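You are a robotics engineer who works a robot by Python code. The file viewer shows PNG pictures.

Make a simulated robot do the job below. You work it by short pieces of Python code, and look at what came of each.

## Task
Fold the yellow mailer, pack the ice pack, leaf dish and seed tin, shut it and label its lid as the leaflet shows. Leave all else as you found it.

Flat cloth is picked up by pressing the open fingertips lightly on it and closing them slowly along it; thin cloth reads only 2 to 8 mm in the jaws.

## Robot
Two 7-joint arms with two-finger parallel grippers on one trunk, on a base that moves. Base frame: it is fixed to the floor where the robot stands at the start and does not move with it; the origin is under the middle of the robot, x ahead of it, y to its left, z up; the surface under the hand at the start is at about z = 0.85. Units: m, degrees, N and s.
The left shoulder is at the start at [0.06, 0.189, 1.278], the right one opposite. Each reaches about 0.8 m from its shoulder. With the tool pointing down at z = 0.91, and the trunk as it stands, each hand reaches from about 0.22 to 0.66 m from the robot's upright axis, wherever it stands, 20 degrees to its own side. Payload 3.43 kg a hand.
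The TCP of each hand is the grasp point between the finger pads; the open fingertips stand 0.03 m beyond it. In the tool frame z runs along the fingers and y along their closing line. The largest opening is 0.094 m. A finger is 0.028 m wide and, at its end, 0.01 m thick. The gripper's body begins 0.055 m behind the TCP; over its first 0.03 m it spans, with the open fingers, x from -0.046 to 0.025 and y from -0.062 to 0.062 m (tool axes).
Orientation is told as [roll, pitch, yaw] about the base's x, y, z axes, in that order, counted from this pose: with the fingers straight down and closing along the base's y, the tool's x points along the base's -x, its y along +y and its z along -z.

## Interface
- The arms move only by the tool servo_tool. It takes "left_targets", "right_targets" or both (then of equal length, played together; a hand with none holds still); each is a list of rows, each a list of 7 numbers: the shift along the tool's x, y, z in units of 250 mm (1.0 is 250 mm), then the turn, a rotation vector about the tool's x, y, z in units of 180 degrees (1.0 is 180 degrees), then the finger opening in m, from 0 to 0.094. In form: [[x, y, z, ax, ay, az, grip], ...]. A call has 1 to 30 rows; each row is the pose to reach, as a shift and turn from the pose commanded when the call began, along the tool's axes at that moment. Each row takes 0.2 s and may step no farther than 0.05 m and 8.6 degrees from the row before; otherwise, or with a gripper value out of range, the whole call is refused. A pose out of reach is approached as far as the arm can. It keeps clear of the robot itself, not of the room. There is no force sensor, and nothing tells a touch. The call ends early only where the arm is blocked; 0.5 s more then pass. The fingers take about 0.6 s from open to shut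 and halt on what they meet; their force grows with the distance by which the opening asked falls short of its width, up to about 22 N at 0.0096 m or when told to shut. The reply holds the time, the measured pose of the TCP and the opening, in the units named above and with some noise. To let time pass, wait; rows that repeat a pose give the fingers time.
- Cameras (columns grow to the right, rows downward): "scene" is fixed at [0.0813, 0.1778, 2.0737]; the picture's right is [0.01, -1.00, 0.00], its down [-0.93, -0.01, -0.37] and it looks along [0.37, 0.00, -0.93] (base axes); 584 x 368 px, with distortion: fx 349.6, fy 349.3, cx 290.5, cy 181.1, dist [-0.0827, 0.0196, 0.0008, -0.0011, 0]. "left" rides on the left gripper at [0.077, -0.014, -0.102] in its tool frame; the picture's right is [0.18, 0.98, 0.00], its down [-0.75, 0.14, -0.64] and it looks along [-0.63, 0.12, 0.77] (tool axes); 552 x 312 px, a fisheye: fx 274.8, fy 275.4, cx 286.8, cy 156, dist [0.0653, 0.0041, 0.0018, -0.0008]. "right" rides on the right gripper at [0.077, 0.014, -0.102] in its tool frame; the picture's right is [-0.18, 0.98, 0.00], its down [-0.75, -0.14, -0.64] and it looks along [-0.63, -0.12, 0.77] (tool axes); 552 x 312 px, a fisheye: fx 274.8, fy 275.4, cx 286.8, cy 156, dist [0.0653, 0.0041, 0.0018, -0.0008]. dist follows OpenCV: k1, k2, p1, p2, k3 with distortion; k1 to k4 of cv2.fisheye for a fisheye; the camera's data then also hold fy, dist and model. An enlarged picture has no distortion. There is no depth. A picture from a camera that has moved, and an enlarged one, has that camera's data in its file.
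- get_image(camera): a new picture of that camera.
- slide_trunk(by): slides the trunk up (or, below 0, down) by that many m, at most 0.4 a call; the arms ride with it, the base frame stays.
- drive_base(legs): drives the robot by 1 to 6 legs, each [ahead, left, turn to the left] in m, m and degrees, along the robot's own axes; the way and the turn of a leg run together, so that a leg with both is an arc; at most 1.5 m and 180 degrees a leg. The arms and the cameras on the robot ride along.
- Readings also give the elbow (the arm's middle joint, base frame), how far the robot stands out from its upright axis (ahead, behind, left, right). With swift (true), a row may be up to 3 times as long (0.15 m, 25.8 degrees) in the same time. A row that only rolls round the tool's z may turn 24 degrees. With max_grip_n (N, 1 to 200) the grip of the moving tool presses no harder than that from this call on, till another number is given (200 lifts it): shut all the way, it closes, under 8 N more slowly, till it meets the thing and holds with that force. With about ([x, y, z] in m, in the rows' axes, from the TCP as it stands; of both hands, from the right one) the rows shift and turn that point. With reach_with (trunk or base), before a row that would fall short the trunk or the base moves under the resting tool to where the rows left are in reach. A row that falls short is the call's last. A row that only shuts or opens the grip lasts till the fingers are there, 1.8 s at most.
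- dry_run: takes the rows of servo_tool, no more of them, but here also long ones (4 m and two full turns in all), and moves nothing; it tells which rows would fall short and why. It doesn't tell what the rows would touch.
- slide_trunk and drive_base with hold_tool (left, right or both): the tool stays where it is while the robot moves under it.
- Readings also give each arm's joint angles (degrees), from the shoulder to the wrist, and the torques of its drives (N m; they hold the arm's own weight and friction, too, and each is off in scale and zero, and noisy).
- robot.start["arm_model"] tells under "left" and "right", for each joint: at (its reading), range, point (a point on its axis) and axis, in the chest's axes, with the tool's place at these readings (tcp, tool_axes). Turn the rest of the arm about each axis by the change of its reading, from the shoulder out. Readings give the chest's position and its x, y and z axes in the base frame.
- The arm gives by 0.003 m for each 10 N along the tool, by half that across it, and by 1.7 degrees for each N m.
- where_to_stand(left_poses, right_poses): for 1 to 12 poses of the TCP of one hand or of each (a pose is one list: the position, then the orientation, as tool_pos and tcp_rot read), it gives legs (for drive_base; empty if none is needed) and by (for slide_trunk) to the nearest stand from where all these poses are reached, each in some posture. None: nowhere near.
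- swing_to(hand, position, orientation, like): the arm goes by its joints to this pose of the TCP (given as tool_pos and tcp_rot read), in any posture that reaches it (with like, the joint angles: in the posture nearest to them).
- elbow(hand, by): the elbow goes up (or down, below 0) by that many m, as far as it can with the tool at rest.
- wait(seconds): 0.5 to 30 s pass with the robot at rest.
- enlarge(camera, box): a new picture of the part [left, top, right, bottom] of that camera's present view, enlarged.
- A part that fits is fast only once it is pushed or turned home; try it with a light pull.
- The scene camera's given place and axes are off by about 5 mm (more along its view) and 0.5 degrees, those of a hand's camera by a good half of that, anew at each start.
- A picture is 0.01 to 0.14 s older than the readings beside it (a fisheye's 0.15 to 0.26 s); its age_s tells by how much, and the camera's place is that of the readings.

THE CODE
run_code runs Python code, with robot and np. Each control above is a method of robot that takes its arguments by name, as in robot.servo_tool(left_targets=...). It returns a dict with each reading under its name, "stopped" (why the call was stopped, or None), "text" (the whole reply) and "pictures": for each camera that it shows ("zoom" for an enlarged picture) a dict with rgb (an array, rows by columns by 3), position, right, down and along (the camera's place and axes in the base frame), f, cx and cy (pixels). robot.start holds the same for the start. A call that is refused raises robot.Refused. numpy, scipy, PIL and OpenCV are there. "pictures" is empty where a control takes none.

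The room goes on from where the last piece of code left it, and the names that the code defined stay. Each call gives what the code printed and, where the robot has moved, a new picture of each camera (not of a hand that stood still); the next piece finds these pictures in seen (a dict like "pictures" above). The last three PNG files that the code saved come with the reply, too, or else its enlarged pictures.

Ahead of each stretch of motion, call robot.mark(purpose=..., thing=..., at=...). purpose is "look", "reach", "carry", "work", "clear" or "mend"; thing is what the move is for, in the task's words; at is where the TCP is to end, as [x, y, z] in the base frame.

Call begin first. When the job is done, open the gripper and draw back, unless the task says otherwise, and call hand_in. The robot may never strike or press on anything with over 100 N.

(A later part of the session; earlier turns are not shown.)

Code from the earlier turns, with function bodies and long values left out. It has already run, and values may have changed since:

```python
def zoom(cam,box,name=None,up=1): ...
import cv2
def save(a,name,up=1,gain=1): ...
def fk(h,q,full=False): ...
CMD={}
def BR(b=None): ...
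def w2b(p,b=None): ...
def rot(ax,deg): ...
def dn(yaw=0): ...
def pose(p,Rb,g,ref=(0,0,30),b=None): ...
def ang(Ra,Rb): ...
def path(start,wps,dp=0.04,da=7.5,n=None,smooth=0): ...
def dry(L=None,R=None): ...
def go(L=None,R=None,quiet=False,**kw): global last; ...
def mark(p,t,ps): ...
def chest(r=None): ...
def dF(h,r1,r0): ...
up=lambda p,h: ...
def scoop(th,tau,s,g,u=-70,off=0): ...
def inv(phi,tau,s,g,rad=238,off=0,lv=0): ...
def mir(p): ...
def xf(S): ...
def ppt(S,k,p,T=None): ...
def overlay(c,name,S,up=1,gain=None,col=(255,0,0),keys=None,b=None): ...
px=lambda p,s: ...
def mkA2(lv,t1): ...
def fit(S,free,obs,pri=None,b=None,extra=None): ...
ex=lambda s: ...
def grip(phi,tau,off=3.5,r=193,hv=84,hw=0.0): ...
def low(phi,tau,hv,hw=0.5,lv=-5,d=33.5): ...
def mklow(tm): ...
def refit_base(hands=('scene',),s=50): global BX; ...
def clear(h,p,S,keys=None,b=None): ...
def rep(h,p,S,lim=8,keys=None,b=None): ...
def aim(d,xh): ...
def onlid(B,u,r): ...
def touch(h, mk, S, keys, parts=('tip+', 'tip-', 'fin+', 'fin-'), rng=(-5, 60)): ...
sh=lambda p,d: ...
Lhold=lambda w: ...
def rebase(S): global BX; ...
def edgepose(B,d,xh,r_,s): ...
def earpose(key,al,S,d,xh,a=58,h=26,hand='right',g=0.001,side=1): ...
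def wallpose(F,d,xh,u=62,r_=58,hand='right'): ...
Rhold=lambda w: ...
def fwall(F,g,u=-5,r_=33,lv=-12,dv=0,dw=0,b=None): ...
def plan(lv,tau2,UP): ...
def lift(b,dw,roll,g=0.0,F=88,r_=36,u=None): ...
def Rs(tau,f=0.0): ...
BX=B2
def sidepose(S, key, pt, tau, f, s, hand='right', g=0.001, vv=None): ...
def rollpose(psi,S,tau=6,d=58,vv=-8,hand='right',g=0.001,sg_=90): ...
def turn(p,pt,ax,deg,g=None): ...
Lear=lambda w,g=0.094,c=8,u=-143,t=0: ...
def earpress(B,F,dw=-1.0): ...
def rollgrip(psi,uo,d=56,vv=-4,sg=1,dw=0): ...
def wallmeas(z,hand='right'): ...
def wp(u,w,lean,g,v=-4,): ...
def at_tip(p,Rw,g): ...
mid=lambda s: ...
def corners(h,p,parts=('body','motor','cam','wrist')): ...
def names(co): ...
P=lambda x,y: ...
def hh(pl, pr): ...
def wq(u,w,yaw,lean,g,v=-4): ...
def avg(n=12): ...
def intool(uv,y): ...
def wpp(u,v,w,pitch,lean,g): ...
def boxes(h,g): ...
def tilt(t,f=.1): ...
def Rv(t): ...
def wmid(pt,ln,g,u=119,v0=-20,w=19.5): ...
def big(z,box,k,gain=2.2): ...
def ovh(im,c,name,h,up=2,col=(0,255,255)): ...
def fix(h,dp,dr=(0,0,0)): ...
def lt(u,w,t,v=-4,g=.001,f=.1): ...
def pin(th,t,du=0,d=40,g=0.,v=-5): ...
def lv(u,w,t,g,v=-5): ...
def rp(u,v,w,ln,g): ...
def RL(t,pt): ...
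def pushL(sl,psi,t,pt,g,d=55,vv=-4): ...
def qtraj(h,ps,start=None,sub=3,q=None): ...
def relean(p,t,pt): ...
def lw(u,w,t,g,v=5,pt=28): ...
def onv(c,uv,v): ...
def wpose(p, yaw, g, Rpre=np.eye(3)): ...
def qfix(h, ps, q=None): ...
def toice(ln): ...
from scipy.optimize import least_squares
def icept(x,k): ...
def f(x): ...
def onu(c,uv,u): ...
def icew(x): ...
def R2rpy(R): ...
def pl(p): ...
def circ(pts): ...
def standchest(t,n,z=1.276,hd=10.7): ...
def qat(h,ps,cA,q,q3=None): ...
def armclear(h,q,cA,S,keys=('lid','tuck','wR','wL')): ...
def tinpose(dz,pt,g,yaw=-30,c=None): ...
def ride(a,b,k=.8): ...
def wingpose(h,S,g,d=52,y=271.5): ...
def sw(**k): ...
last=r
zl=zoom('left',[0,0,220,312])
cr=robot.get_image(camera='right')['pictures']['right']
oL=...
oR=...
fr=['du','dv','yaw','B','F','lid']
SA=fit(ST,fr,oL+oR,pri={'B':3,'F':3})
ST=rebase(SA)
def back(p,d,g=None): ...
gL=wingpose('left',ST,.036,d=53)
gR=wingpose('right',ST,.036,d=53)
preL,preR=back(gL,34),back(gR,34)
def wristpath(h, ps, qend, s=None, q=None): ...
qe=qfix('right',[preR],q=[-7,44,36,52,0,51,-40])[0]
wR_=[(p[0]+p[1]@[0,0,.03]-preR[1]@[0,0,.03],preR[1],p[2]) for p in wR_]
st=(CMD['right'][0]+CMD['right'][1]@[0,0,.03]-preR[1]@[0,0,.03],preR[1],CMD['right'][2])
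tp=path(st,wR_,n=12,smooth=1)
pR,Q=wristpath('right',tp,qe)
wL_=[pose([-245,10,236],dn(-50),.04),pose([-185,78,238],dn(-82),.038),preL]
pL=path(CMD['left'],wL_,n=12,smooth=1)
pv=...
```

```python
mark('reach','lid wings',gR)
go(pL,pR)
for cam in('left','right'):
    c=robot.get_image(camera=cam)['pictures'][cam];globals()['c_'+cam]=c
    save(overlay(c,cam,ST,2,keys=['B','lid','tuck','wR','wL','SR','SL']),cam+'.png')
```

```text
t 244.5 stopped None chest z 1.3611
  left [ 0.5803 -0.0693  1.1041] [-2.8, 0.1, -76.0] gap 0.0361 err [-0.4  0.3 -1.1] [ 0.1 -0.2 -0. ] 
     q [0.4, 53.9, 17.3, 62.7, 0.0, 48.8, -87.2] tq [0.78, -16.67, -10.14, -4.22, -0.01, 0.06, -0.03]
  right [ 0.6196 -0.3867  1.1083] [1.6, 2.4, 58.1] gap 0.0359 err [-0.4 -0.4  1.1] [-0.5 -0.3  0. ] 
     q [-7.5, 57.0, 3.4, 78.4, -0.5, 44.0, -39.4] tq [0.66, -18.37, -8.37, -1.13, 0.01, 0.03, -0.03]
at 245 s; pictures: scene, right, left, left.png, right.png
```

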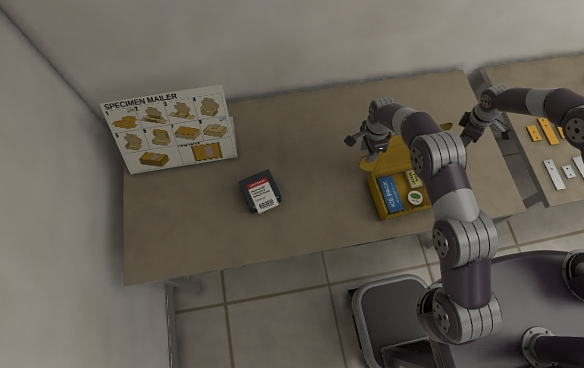

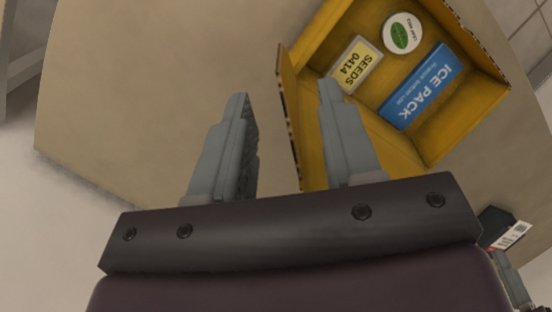

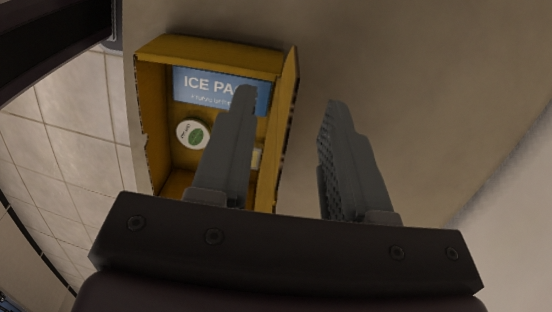

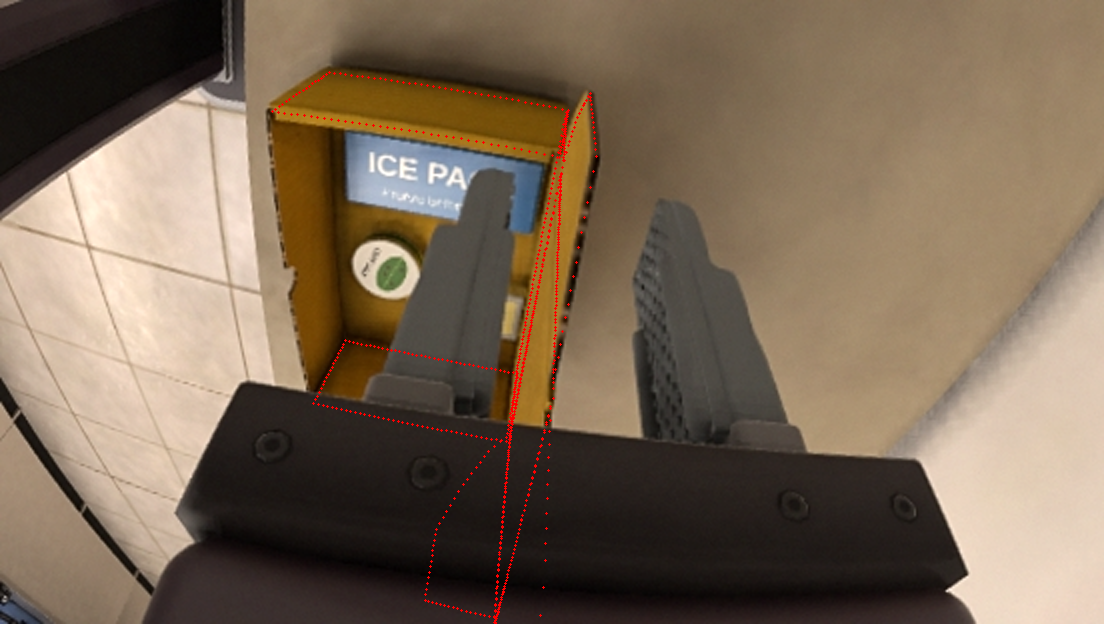

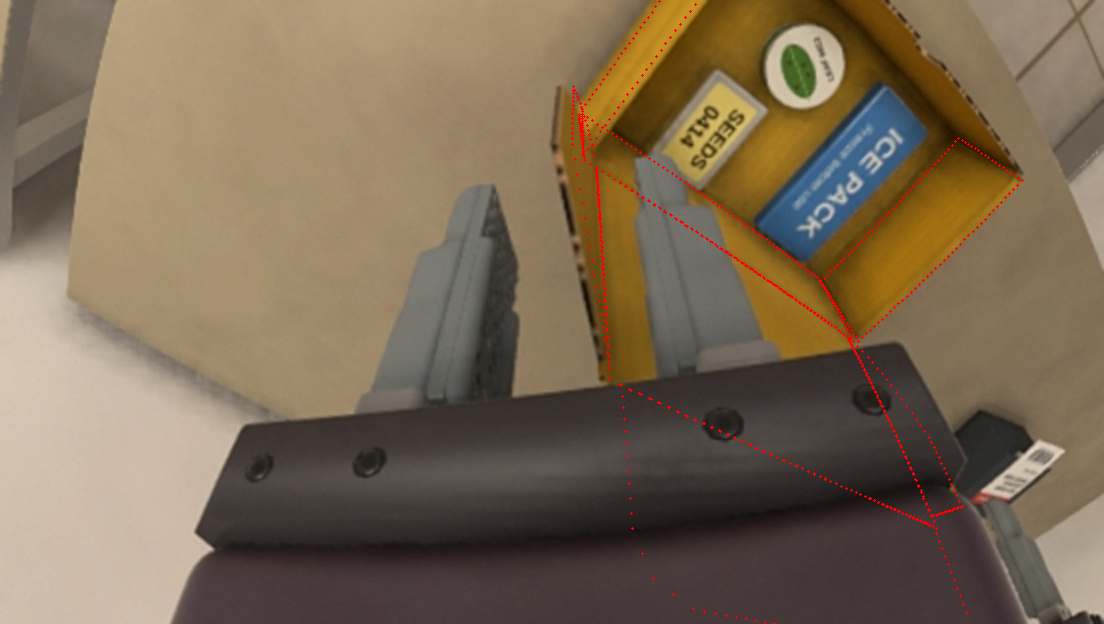

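```python
o=[(c_right,'right',P(554,146),'wR',(181.5,286)),(c_right,'right',P(559,87),'wR',(181.5,227))]
S1=fit(ST,['wR'],o)
o2=[(c_left,'left',P(597,155),'wL',(-181.5,286)),(c_left,'left',P(590,92),'wL',(-181.5,227))]
S1=fit(S1,['wL'],o2);ST=S1
gL=wingpose('left',ST,.022,d=53,y=272);gR=wingpose('right',ST,.022,d=53,y=272)
pL=path(CMD['left'],[gL],n=2);pR=path(CMD['right'],[gR],n=2)
r=dry(pL,pR);assert 'every row' in r['text']
mark('reach','lid wings',gR)
go(pL,pR,quiet=True)
go([(gL[0],gL[1],0.0)],[(gR[0],gR[1],0.0)],max_grip_n=13)
for cam in('left','right'):
    c=robot.get_image(camera=cam)['pictures'][cam];globals()['c_'+cam]=c
    save(overlay(c,cam,ST,2,keys=['B','lid','tuck','wR','wL','SR','SL']),cam+'.png')
```

```text
{'wR': 41.3} res [0.6 0.9]
{'wL': 0.0} res [0.3 0.4]
dry: every row is in reach
t 247.9 stopped None chest z 1.3612
  left [ 0.5818 -0.0698  1.0703] [-3.3, 0.0, -76.0] gap 0.0061 err [ 2.6  0.2 -1.4] [-0.1  0.3  0.1] 
     q [0.4, 58.6, 17.7, 60.0, 0.2, 46.9, -87.3] tq [-0.01, -16.63, -10.03, -4.14, 0.09, 0.06, -0.01]
  right [ 0.6225 -0.3898  1.0755] [2.2, 2.0, 62.7] gap 0.0023 err [ 0.6 -1.   1.9] [-0.  -0.1  0.1] 
     q [-6.9, 61.4, 4.3, 75.4, 0.2, 41.7, -45.2] tq [0.34, -18.63, -8.68, -1.23, 0.04, -0.24, 0.0]
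at 248 s; pictures: scene, right, left, left.png, right.png
```

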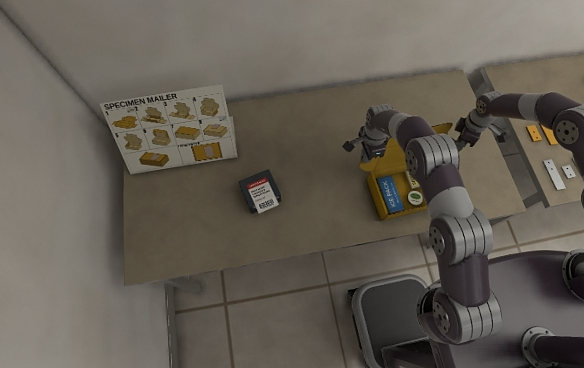

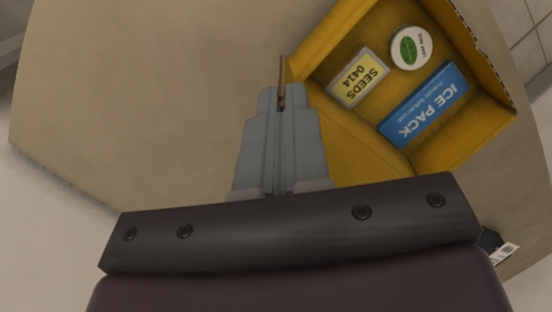

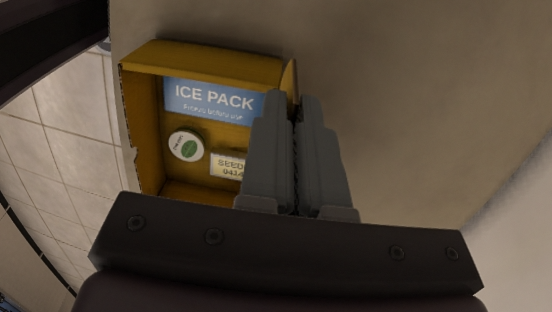

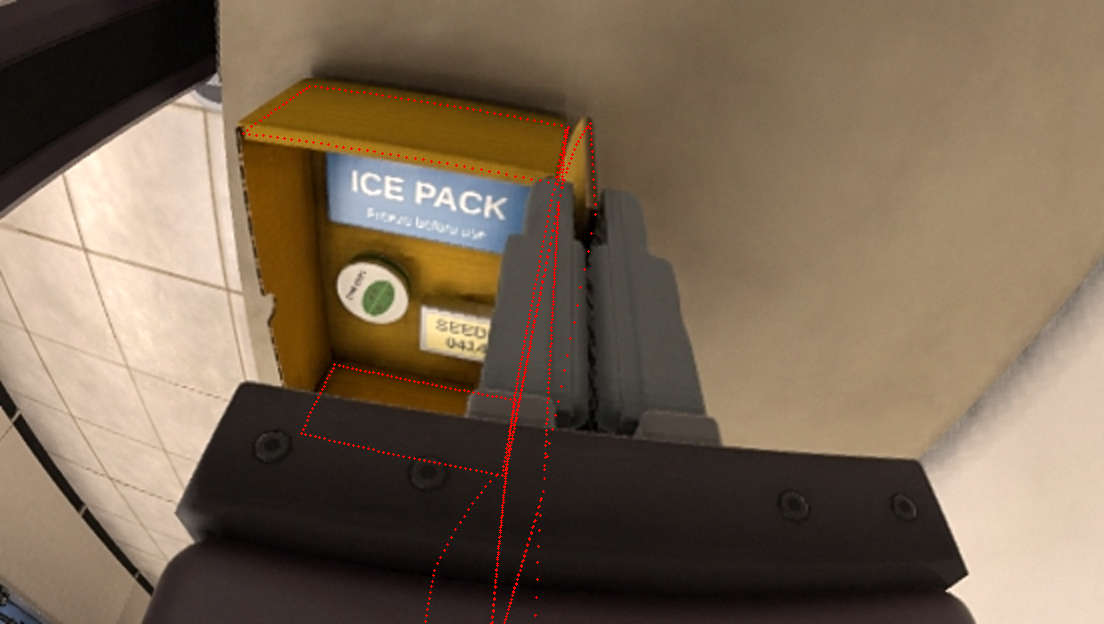

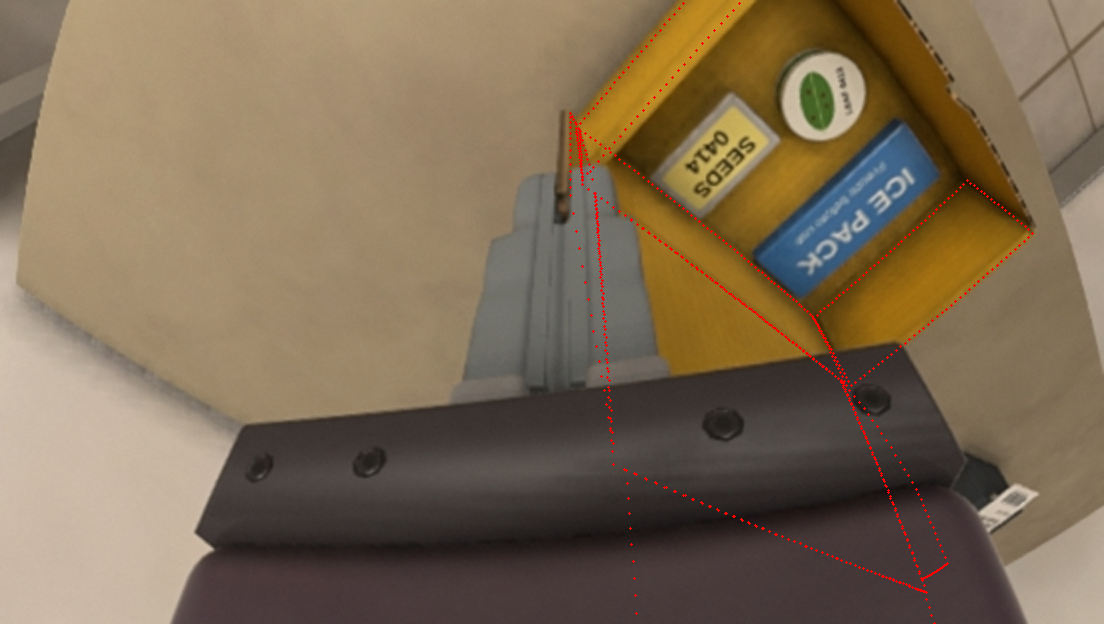

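```python
n=14;ss=np.sin(np.linspace(0,np.pi/2,n+1)[1:])*.25+.75*np.linspace(0,1,n+1)[1:]
S_=[sw(wL=ST['wL']+(94-ST['wL'])*s,wR=ST['wR']+(94-ST['wR'])*s) for s in ss]
pL=[wingpose('left',s,0.,d=53,y=272) for s in S_];pR=[wingpose('right',s,0.,d=53,y=272) for s in S_]
print(max(ang(a[1],b[1]) for a,b in zip([CMD['left']]+pL,pL)),rep('left',pL[-1],S_[-1],12),'|',rep('right',pR[-1],S_[-1],12),hh(pL[-1],pR[-1]))
r=dry(pL,pR);assert 'every row' in r['text']
mark('work','lid wings',pR[-1]);r0=last
go(pL,pR);ST=S_[-1];print(dF('left',last,r0),dF('right',last,r0))
for cam in('left','right'):
    c=robot.get_image(camera=cam)['pictures'][cam];globals()['c_'+cam]=c
    save(overlay(c,cam,ST,2,keys=['B','lid','wR','wL','SR','SL','IR','IL','F']),cam+'.png')
```

```text
7.664251644256408 fin+/wL:-3 fin-/wL:-3 tip+/wL:-1 tip-/wL:-1 motor/tuck:5 | fin+/wR:-3 fin-/wR:-3 tip-/wR:-1 tip+/wR:-1 motor/tuck:5 97
dry: every row is in reach
t 251.4 stopped None chest z 1.3599
  left [ 0.5421 -0.1383  1.0745] [0.5, 3.0, 18.0] gap 0.0023 err [ 0.6 -0.7 -0. ] [0.3 0.1 0.1] 
     q [-7.0, 47.9, 24.6, 72.5, 0.5, 38.0, 14.1] tq [-0.23, -14.38, -9.04, -4.08, 0.24, -0.15, -0.02]
  right [ 0.594  -0.3524  1.0765] [-0.6, 2.8, 9.8] gap 0.0023 err [-0.1 -1.6  2. ] [-0.3 -0.3 -0. ] 
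     q [-12.2, 58.3, 6.8, 78.8, 0.2, 38.8, 13.0] tq [-0.57, -17.23, -7.74, -1.1, 0.34, -0.17, -0.05]
[ 0.9785  0.6754 -4.7897] [-1.9373 -0.5757 -2.4573]
at 251 s; pictures: scene, right, left, left.png, right.png
```

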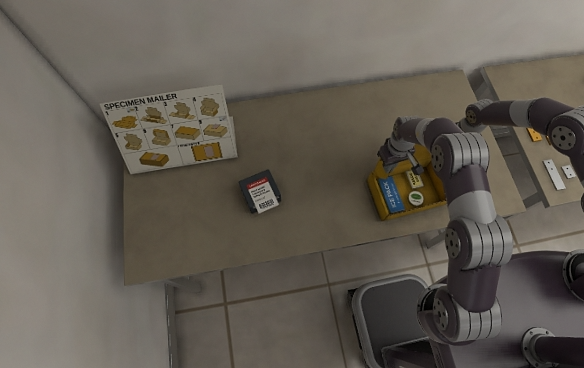

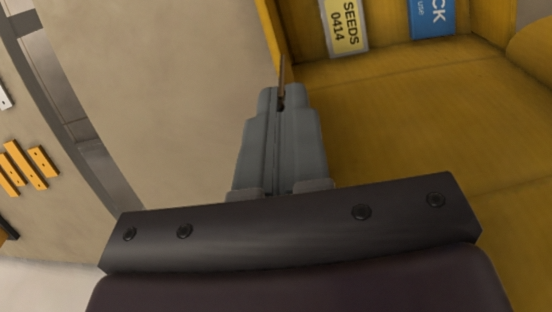

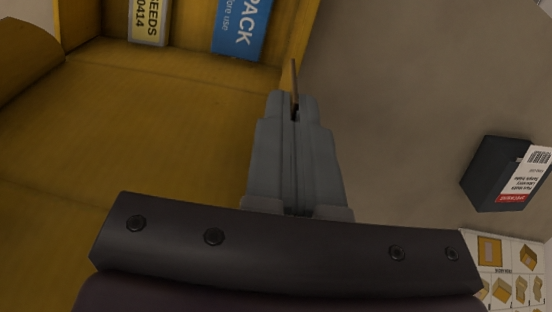

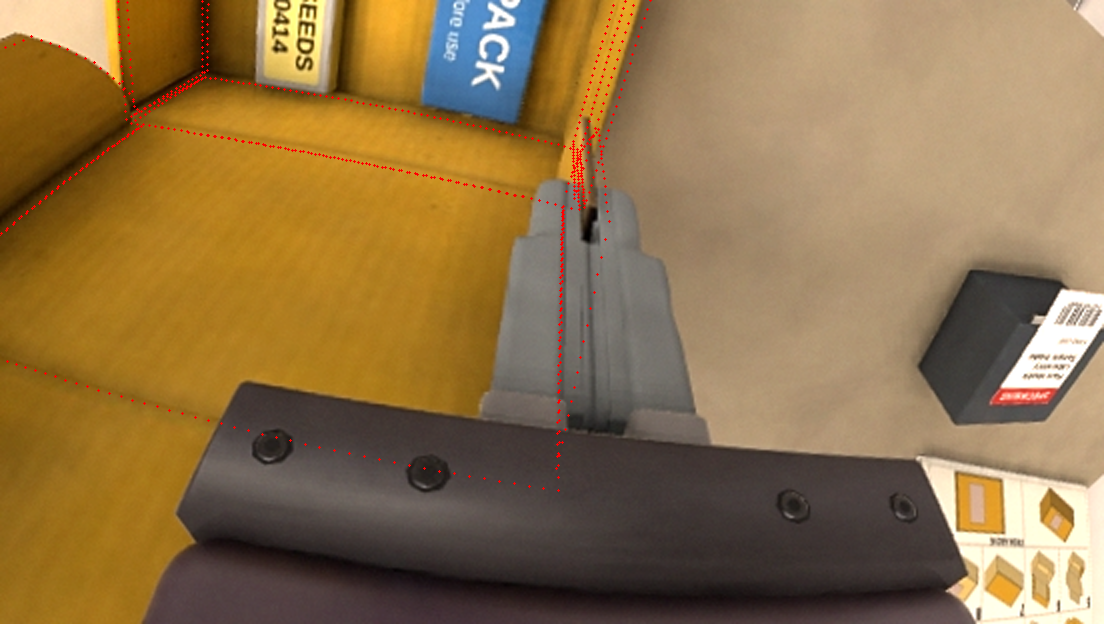

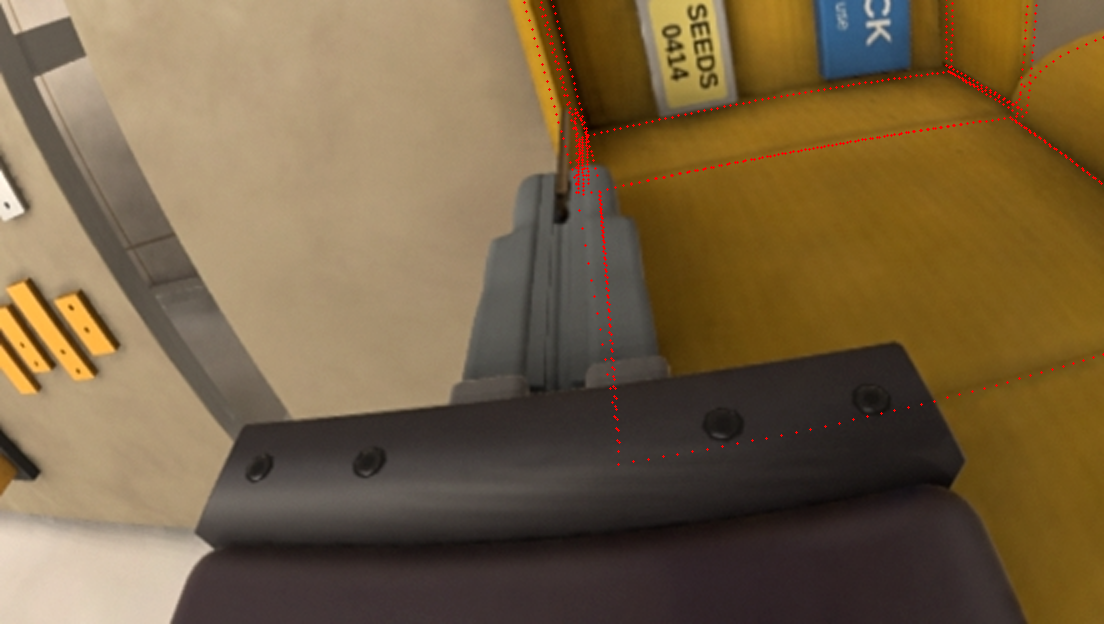

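```python
zd1=zoom('left',[452,120,552,220],'a.png',2)
zf1=zoom('left',[462,225,522,285],'b.png',2)
ls=np.linspace(ST['lid'],57,13)[1:]
S_=[sw(lid=l) for l in ls]
pL=[wingpose('left',s,0.,d=53,y=272) for s in S_];pR=[wingpose('right',s,0.,d=53,y=272) for s in S_]
print(rep('left',pL[-1],S_[-1],25),'|',rep('right',pR[-1],S_[-1],25))
r=dry(pL,pR)
for q3 in(0,25,50): print(qfix('left',pL,q=np.r_[last['left_joint angles'][:2],q3,last['left_joint angles'][3:]]).round(0)[[1,3,4,5,6,7,11]])
for q3 in(7,30): print(qfix('right',pR,q=np.r_[last['right_joint angles'][:2],q3,last['right_joint angles'][3:]]).round(0)[[1,3,4,5,6,7,11]])
```

```text
fin+/wL:-3 fin-/wL:-3 tip+/wL:-1 tip-/wL:-1 motor/tuck:5 tip+/IL:9 tip+/sL:9 tip+/SL:10 tip-/IL:13 tip-/sL:13 tip+/eFL:13 tip-/SL:18 tip-/eFL:18 fin+/sL:21 fin+/SL:21 fin+/IL:21 fin-/IL:23 fin-/sL:23 body/tuck:23 fin+/eFL:25 | fin+/wR:-3 fin-/wR:-3 tip+/wR:-1 tip-/wR:-1 motor/tuck:5 tip-/IR:9 tip-/sR:9 tip-/SR:10 tip+/IR:13 tip+/sR:13 tip-/eFR:13 tip+/SR:18 tip+/eFR:18 fin-/sR:21 fin-/SR:21 fin-/IR:21 fin+/IR:23 fin+/sR:23 body/tuck:23 fin-/eFR:25
dry: left hand would fall short: row 9, 10, 11, 12 (row 9: joint 3, 7 at its end (1 is at the shoulder); short by 0.014 m and 5.0 degrees; another posture of the arm reaches the last pose; with reach_with the robot looks for a place from which the rows are in reach)
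right hand would fall short: row 7, 9, 10, 11, 12 (row 7: joint 3 at its end (1 is at the shoulder); short by 0.011 m and 4.0 degrees; another posture of the arm reaches the last pose; with reach_with the robot looks for a place from which the rows are in reach)
[[  -8.   56.    0.  104.   -5.   14.   21.]
 [ -10.   56.    0.  116. -154.    8.  171.]
 [ -11.   57.    0.  121. -164.   19.  183.]
 [ -12.   59.    0.  125. -167.   30.  186.]
 [ -13.   63.    0.  128. -167.   41.  189.]
 [ -15.   67.   -0.  130. -167.   52.  191.]
 [ -21.   89.   -0.  125. -160.   86.  197.]]
[[  -8.   43.   25.   88.   -4.   17.   20.]
 [ -10.   42.   25.  101. -138.    6.  155.]
 [ -11.   44.   25.  106. -161.   16.  179.]
 [ -12.   46.   25.  110. -165.   27.  185.]
 [ -13.   49.   25.  113. -166.   38.  187.]
 [ -15.   53.   25.  115. -166.   48.  190.]
 [ -21.   75.   25.  110. -160.   83.  196.]]
[[  -8.   31.   50.   69.   -3.   23.   18.]
 [ -10.   29.   50.   83.  -60.    4.   76.]
 [ -11.   29.   50.   89. -150.   10.  167.]
 [ -12.   31.   50.   93. -161.   21.  180.]
 [ -13.   34.   50.   96. -164.   31.  184.]
 [ -15.   38.   50.   98. -164.   42.  187.]
 [ -21.   61.   50.   93. -160.   77.  194.]]
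[[ -14.   54.    7.   94.   -4.   18.   18.]
 [ -15.   53.    7.  107. -133.    5.  149.]
 [ -16.   54.    7.  113. -162.   15.  178.]
 [ -17.   56.    7.  117. -166.   26.  184.]
 [ -18.   59.    7.  120. -167.   36.  187.]
 [ -19.   63.    7.  122. -168.   47.  188.]
 [ -24.   84.    7.  119. -163.   82.  194.]]
[[ -14.   43.   30.   79.   -3.   22.   17.]
 [ -15.   41.   30.   92.  -80.    3.   95.]
 [ -16.   42.   30.   98. -156.   11.  173.]
 [ -17.   44.   30.  103. -164.   22.  182.]
 [ -18.   46.   30.  106. -166.   33.  185.]
 [ -19.   50.   30.  108. -167.   43.  187.]
 [ -24.   71.   30.  104. -163.   79.  193.]]
at 251 s; pictures: scene, a.png, b.png
```

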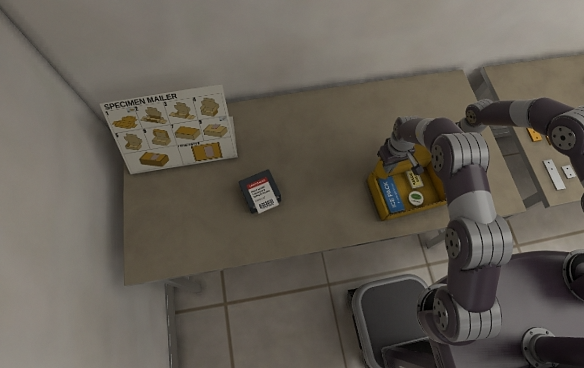

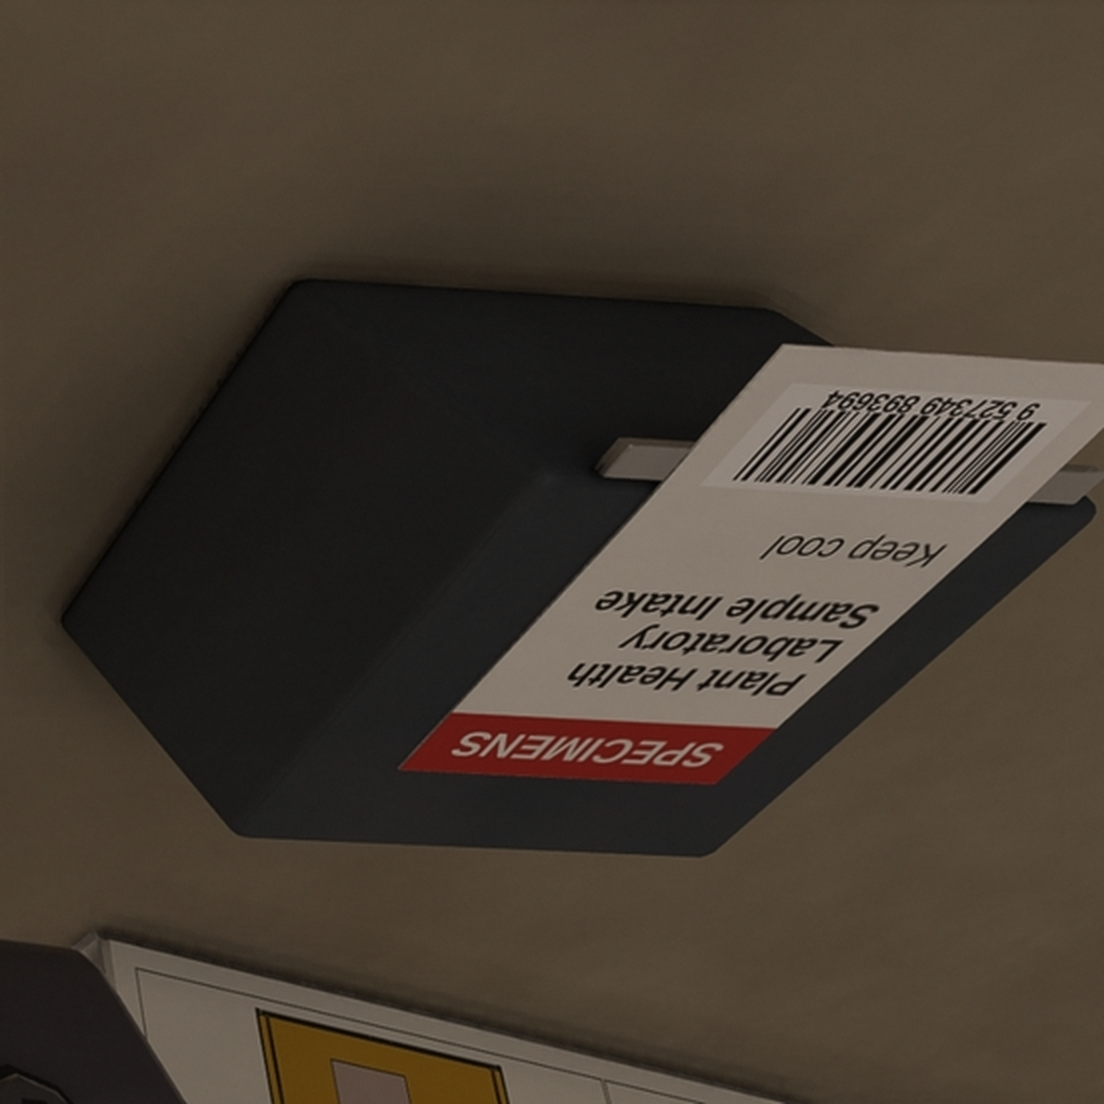

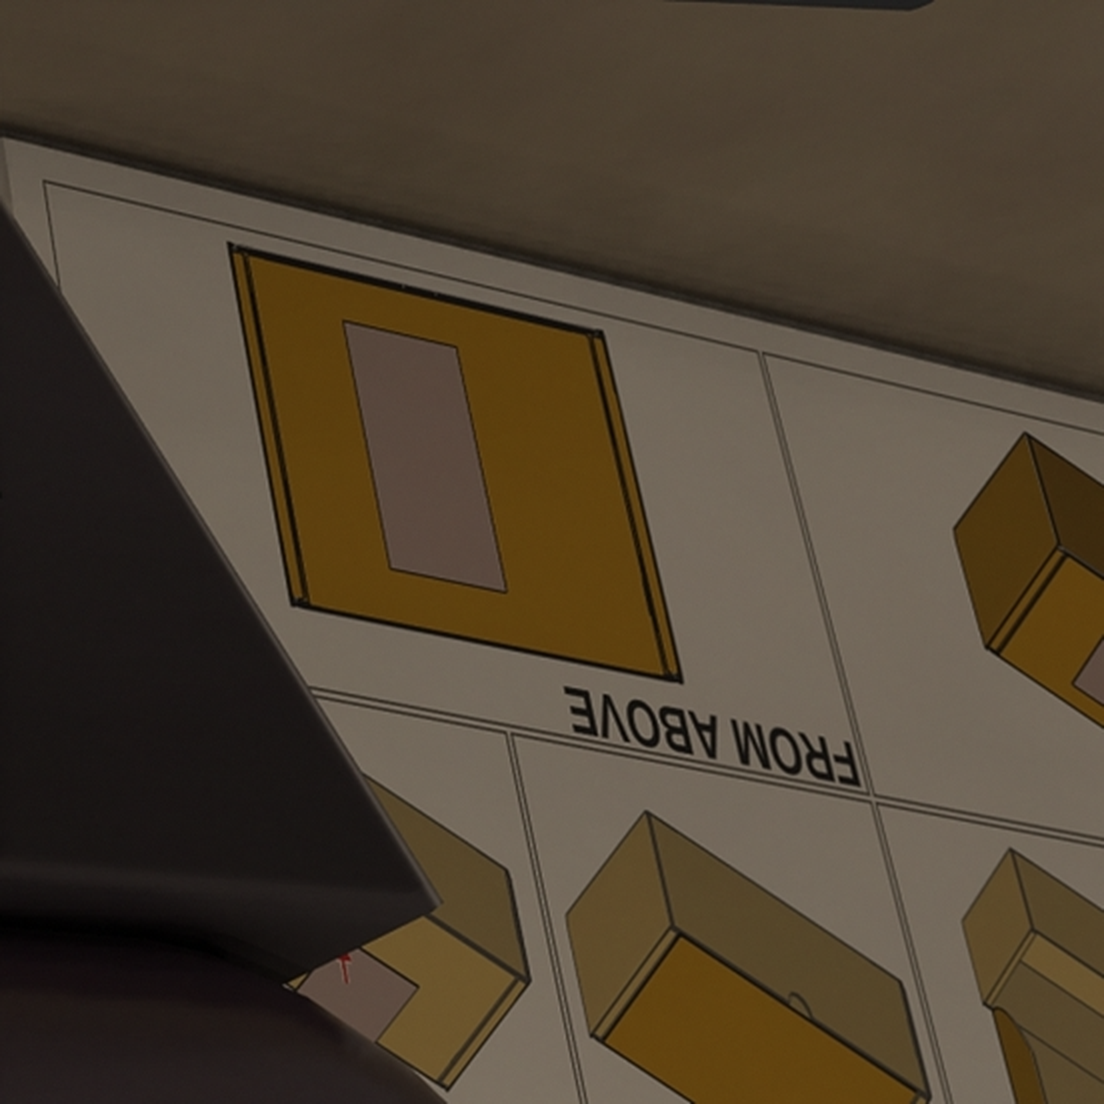

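```python
import io,contextlib
def qdry(L=None,R=None):
    with contextlib.redirect_stdout(io.StringIO()): r=dry(L,R)
    return r['text']
def lean(p,deg,ref=.02):
    pt=p[0]+p[1]@[0,0,ref];return turn(p,pt,p[1][:,0],deg)
def lidrows(h,ls,amp,l0,wd):
    return [lean(wingpose(h,sw(lid=l),0.,d=53,y=272),amp*max(0,1-abs(l-l0)/wd)) for l in ls]
for nn in (9,12):
  ls=np.linspace(ST['lid'],57,nn+1)[1:]
  for h in('left','right'):
    for l0 in (14,19,24):
        ok=[]
        for amp in(-5,-4,-3,-2,-1,1,2,3,4,5):
            pp=lidrows(h,ls,amp,l0,22)
            t=qdry(**{h[0].upper():pp})
            if 'every row' in t: ok.append(amp)
        print(nn,h,l0,ok)
H=cv2.getPerspectiveTransform(np.float32([(228,242),(602,331),(683,683),(293,605)]),np.float32([(125,-82),(-125,-82),(-125,82),(125,82)]))
Lq=cv2.perspectiveTransform(np.float32([[(343,320),(457,347),(507,593),(391,569)]]),H)[0];print(Lq.round(1),Lq.mean(0))
```

```text
9 left 14 [2, 3, 4, 5]
9 left 19 [2, 3, 4, 5]
9 left 24 [3, 4, 5]
9 right 14 [-5, -4, -3]
9 right 19 [-5, -4, -3]
9 right 24 [-5, -4]
12 left 14 [2, 3, 4, 5]
12 left 19 [3, 4, 5]
12 left 24 [4, 5]
12 right 14 [-5, -4, -3]
12 right 19 [-5, -4, -3]
12 right 24 [-5, -4]
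[[ 57.1 -56.8]
 [-18.1 -56.5]
 [-17.2  56.8]
 [ 57.2  56.7]] [19.7364  0.068 ]
at 251 s; pictures: scene
```

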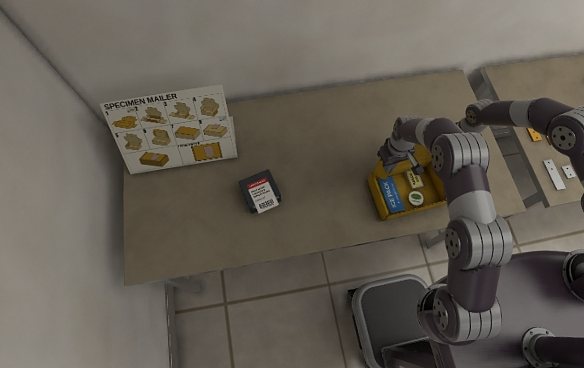

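```python
LAB=np.array([19.7,0.])
ls=np.linspace(ST['lid'],38,9)[1:]
pL=lidrows('left',ls,3.6,16,22);pR=lidrows('right',ls,-4,16,22)
r=dry(pL,pR);assert 'every row' in r['text']
mark('work','mailer lid',pR[-1]);r0=last
go(pL,pR);ST=sw(lid=38);print(dF('left',last,r0),dF('right',last,r0))
for cam in('left','right'):
    c=robot.get_image(camera=cam)['pictures'][cam];globals()['c_'+cam]=c
    save(overlay(c,cam,ST,2,keys=['B','lid','wR','wL','SR','SL','IR','IL','F']),cam+'.png')
```

```text
dry: every row is in reach
t 253.9 stopped None chest z 1.3599
  left [ 0.4631 -0.1578  1.0144] [-2.4, -35.6, 18.5] gap 0.0023 err [ 0.6 -0.7 -0.2] [ 0.4 -0.1 -0. ] 
     q [-15.4, 36.5, 53.5, 96.4, 16.6, -41.9, 6.6] tq [-0.12, -9.79, -5.48, -0.37, -0.25, 0.04, 0.03]
  right [ 0.5161 -0.3735  1.015 ] [2.7, -35.8, 9.1] gap 0.0024 err [ 1.  -3.2  0.4] [-0.  -0.5  0.1] 
     q [-19.0, 37.4, 52.2, 93.7, 14.9, -39.2, 5.1] tq [-0.25, -13.34, -6.41, 0.47, -0.34, -0.62, -0.03]
[ 0.6093 -3.9462 -1.5925] [-1.8717  3.2288 -6.7444]
at 254 s; pictures: scene, right, left, left.png, right.png
```

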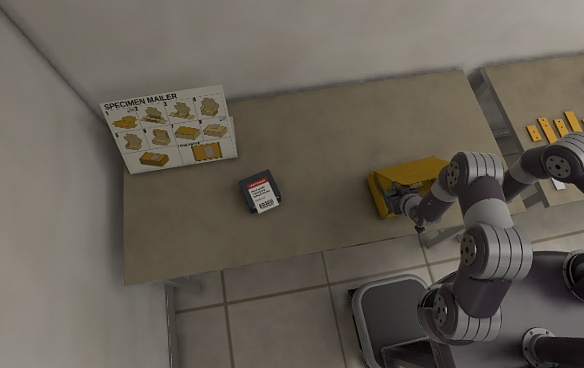

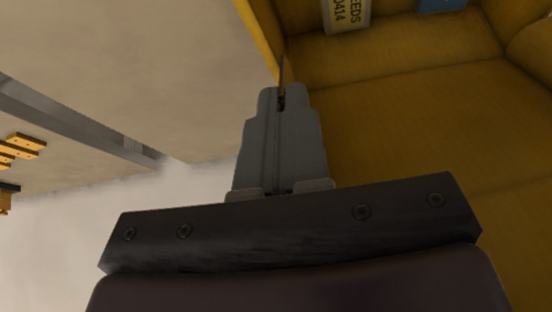

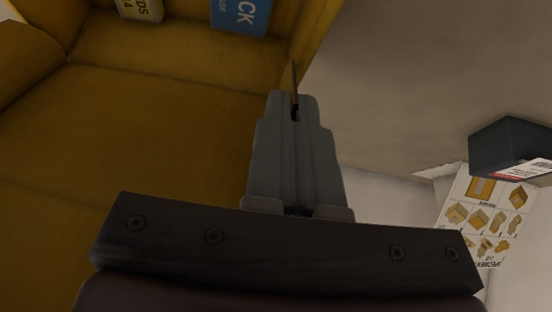

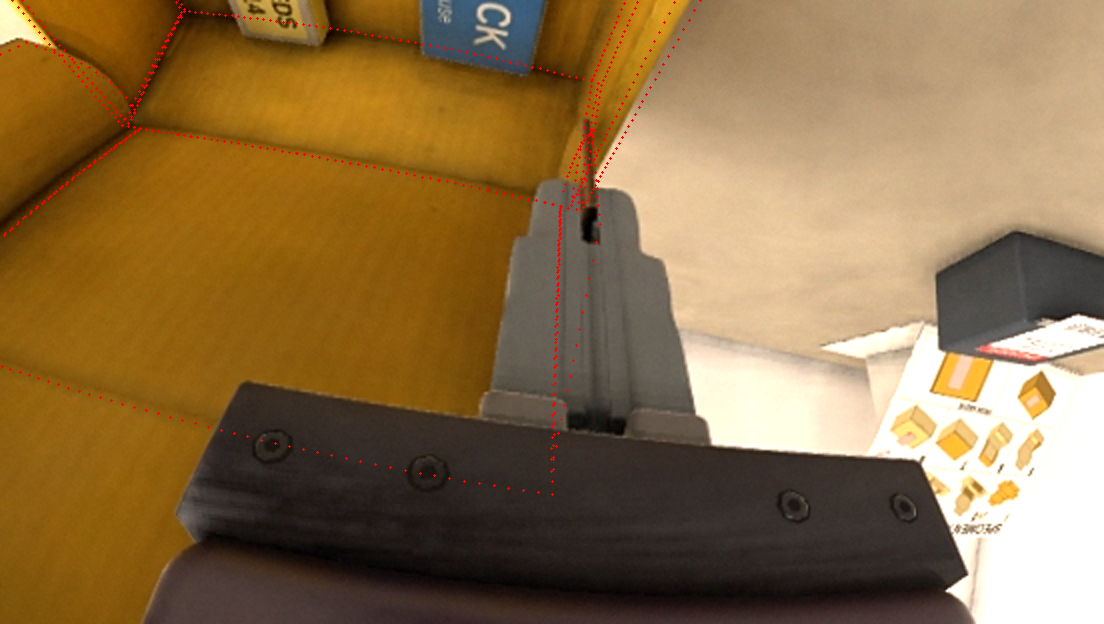

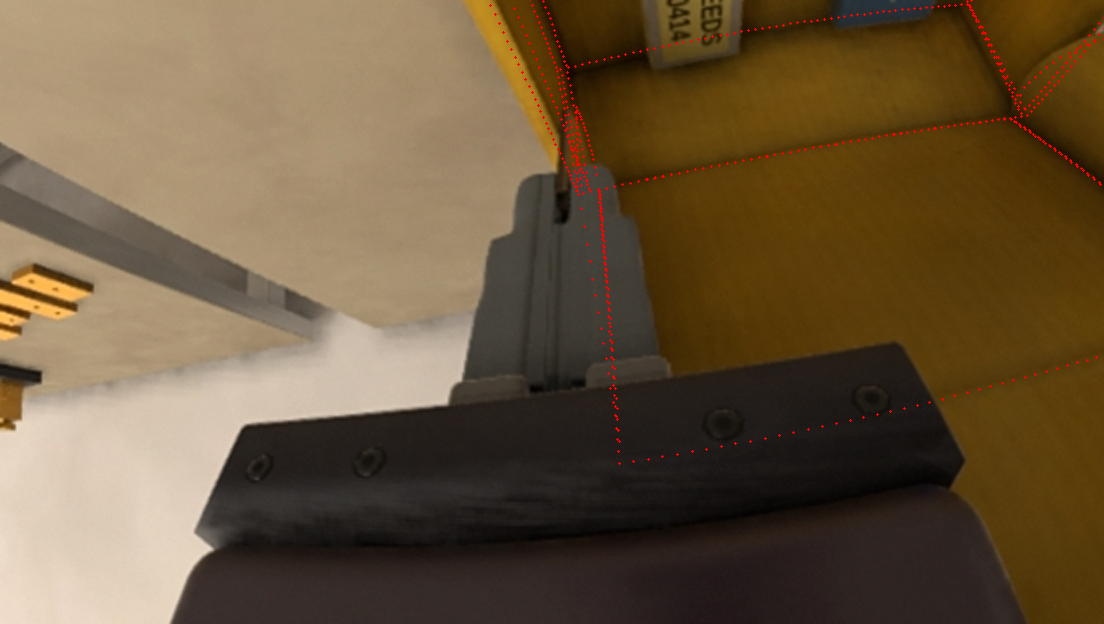

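```python
ls=np.linspace(38,57.5,5)[1:]
pL=lidrows('left',ls,0,16,22);pR=lidrows('right',ls,0,16,22)
r=dry(pL,pR);assert 'every row' in r['text']
mark('work','mailer lid',pR[-1]);r0=last
go(pL,pR);ST=sw(lid=57.5);print(dF('left',last,r0),dF('right',last,r0))
for cam in('left','right'):
    c=robot.get_image(camera=cam)['pictures'][cam];globals()['c_'+cam]=c
    save(overlay(c,cam,ST,2,keys=['B','lid','wR','wL','SR','SL','IR','IL','F']),cam+'.png')
z=zoom('scene',[350,130,470,240]);save(overlay(z,'scene',ST,2,keys=['lid','tuck','SL','F']),'s.png')
```

```text
dry: every row is in reach
t 255.3 stopped None chest z 1.3612
  left [ 0.4413 -0.163   0.966 ] [-5.4, -55.0, 20.6] gap 0.0023 err [-0.2 -0.7 -1.3] [ 0.2 -0.2  0. ] 
     q [-21.9, 53.4, 64.5, 82.0, 21.5, -73.5, 12.5] tq [0.41, -8.13, -2.88, 0.96, -0.14, -0.28, 0.08]
  right [ 0.4967 -0.3781  0.969 ] [5.3, -55.1, 7.4] gap 0.0024 err [ 2.6 -2.6  1.7] [-0.2 -0.4  0.2] 
     q [-24.0, 53.4, 62.9, 80.5, 18.1, -71.3, 9.9] tq [0.14, -12.61, -4.7, 0.9, -0.08, -0.98, -0.01]
[-0.8158 -7.294   6.0863] [ 1.2095 -4.4711  4.585 ]
at 255 s; pictures: scene, right, left, left.png, right.png, s.png
```

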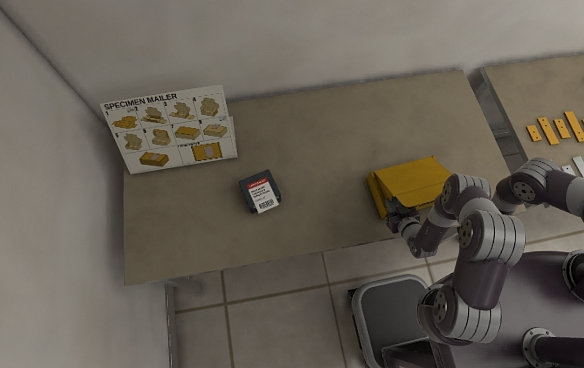

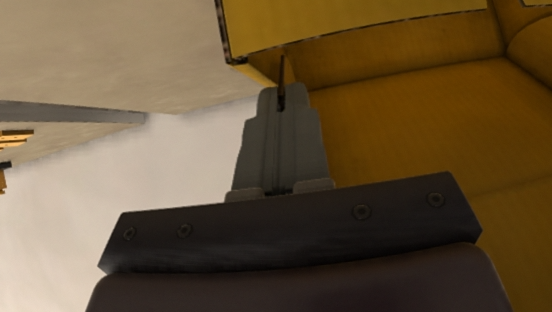

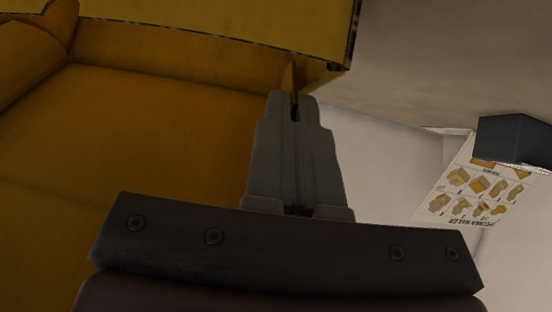

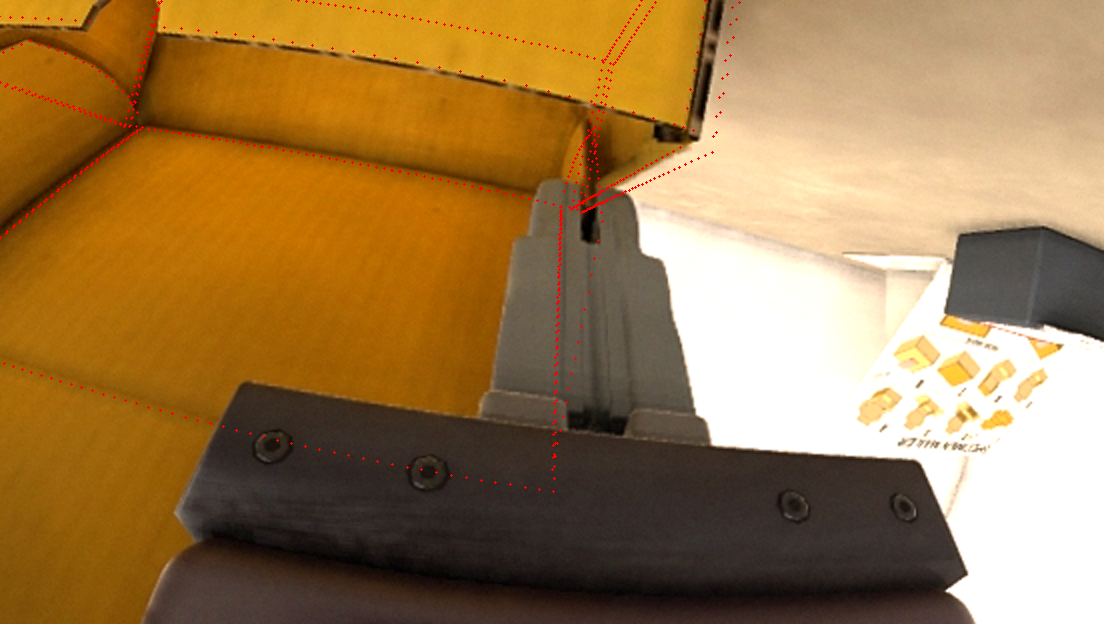

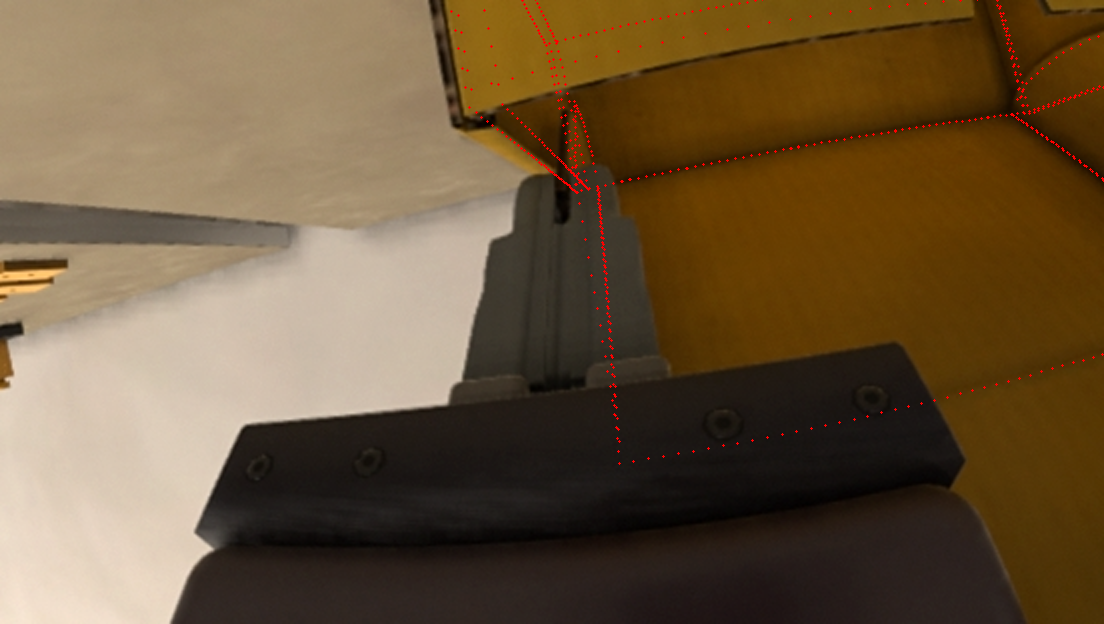

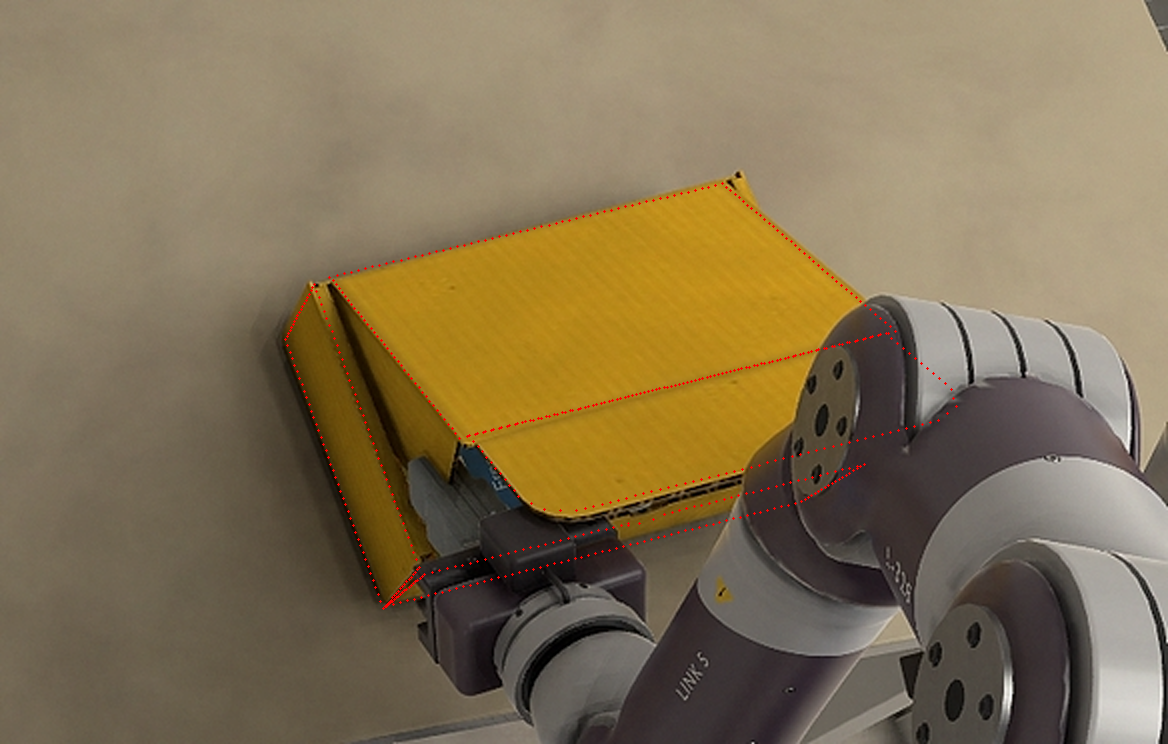

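```python
def lidS(phi,th,**k):
    s=sw(**k);s['lid']=180-s['B']-phi;s['tuck']=phi+th;return s
def press(phi,th,s,p,c=0.,u=25,yaw=0,**k):
    S=lidS(phi,th,**k);H=ppt(S,'lid',[(u,316.4)])[0];a=np.radians(th)
    t=np.array([0,-np.cos(a),-np.sin(a)]);n=np.array([0,-np.sin(a),np.cos(a)]);Rb=rot('w',yaw)@rot('u',p)@dn(0)
    x,z=Rb[:,0],Rb[:,2];h=1+c+4+10*abs(x@n)+4*(z@n)
    return pose(H+s*t+h*n,Rb,0.)
ST['tuck']=0
c0=CMD['right'];o=(c0[0],c0[1],.016)
tc=press(35,-35,52,35,c=1)
w=[back(o,34),pose([165,-78,150],rot('u',50)@dn(0),.012),pose([190,-105,200],rot('u',42)@dn(0),.006),pose([160,-108,238],rot('u',36)@dn(0),0.),pose([60,-104,236],rot('u',35)@dn(0),0.),up(tc,.008)]
pR=[o,o,back(o,17),back(o,34)]+path(w[0],w[1:],dp=.035,smooth=1)
for b in pR+[tc]: print(w2b(b[0]+b[1]@[0,0,.03]).round(0),rep('right',b,ST,14),hh(CMD['left'],b))
r=dry(R=pR+[tc]);print(qfix('right',pR+[tc]).round(0)[::2])
```

```text
[110. -39. 100.] fin+/wR:4 fin-/wR:5 motor/tuck:5 tip+/wR:7 tip-/wR:7 tip-/sR:8 tip-/SR:8 tip-/IR:8 tip-/eFR:12 97
[110. -39. 100.] fin+/wR:4 fin-/wR:5 motor/tuck:5 tip+/wR:7 tip-/wR:7 tip-/sR:8 tip-/SR:8 tip-/IR:8 tip-/eFR:12 97
[110. -53. 110.] motor/tuck:5 tip+/wR:7 tip-/wR:7 fin+/wR:14 fin-/wR:14 97
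[110. -67. 120.] motor/tuck:11 tip+/wR:12 tip-/wR:12 100
[137. -73. 135.]  131
[161. -80. 153.]  156
[177. -92. 176.]  176
[ 181. -102.  201.]  186
[ 168. -107.  223.]  182
[ 142. -107.  235.]  161
[ 111. -106.  237.]  133
[  80. -103.  235.]  104
[ 51. -95. 229.] tip+/tuck:11 tip-/tuck:11 78
[ 25. -80. 218.] tip+/tuck:6 tip-/tuck:6 58
[ 25. -80. 210.] tip-/tuck:-0 tip+/tuck:-0 fin+/tuck:9 fin-/tuck:9 54
dry: every row is in reach
[[-25.  53.  63.  80.  18. -70.  10.]
 [-26.  52.  63.  84.  19. -73.  12.]
 [-19.  45.  63.  95.  13. -75.   9.]
 [ -7.  31.  63. 108.   3. -68.   1.]
 [ -9.  11.  63. 116.   5. -48.   1.]
 [-25.   4.  63. 114.  22. -36.   1.]
 [-37.   8.  63. 104.  39. -31.  -6.]
 [-40.  14.  63.  96.  44. -30.  -9.]]
at 255 s; pictures: scene
```

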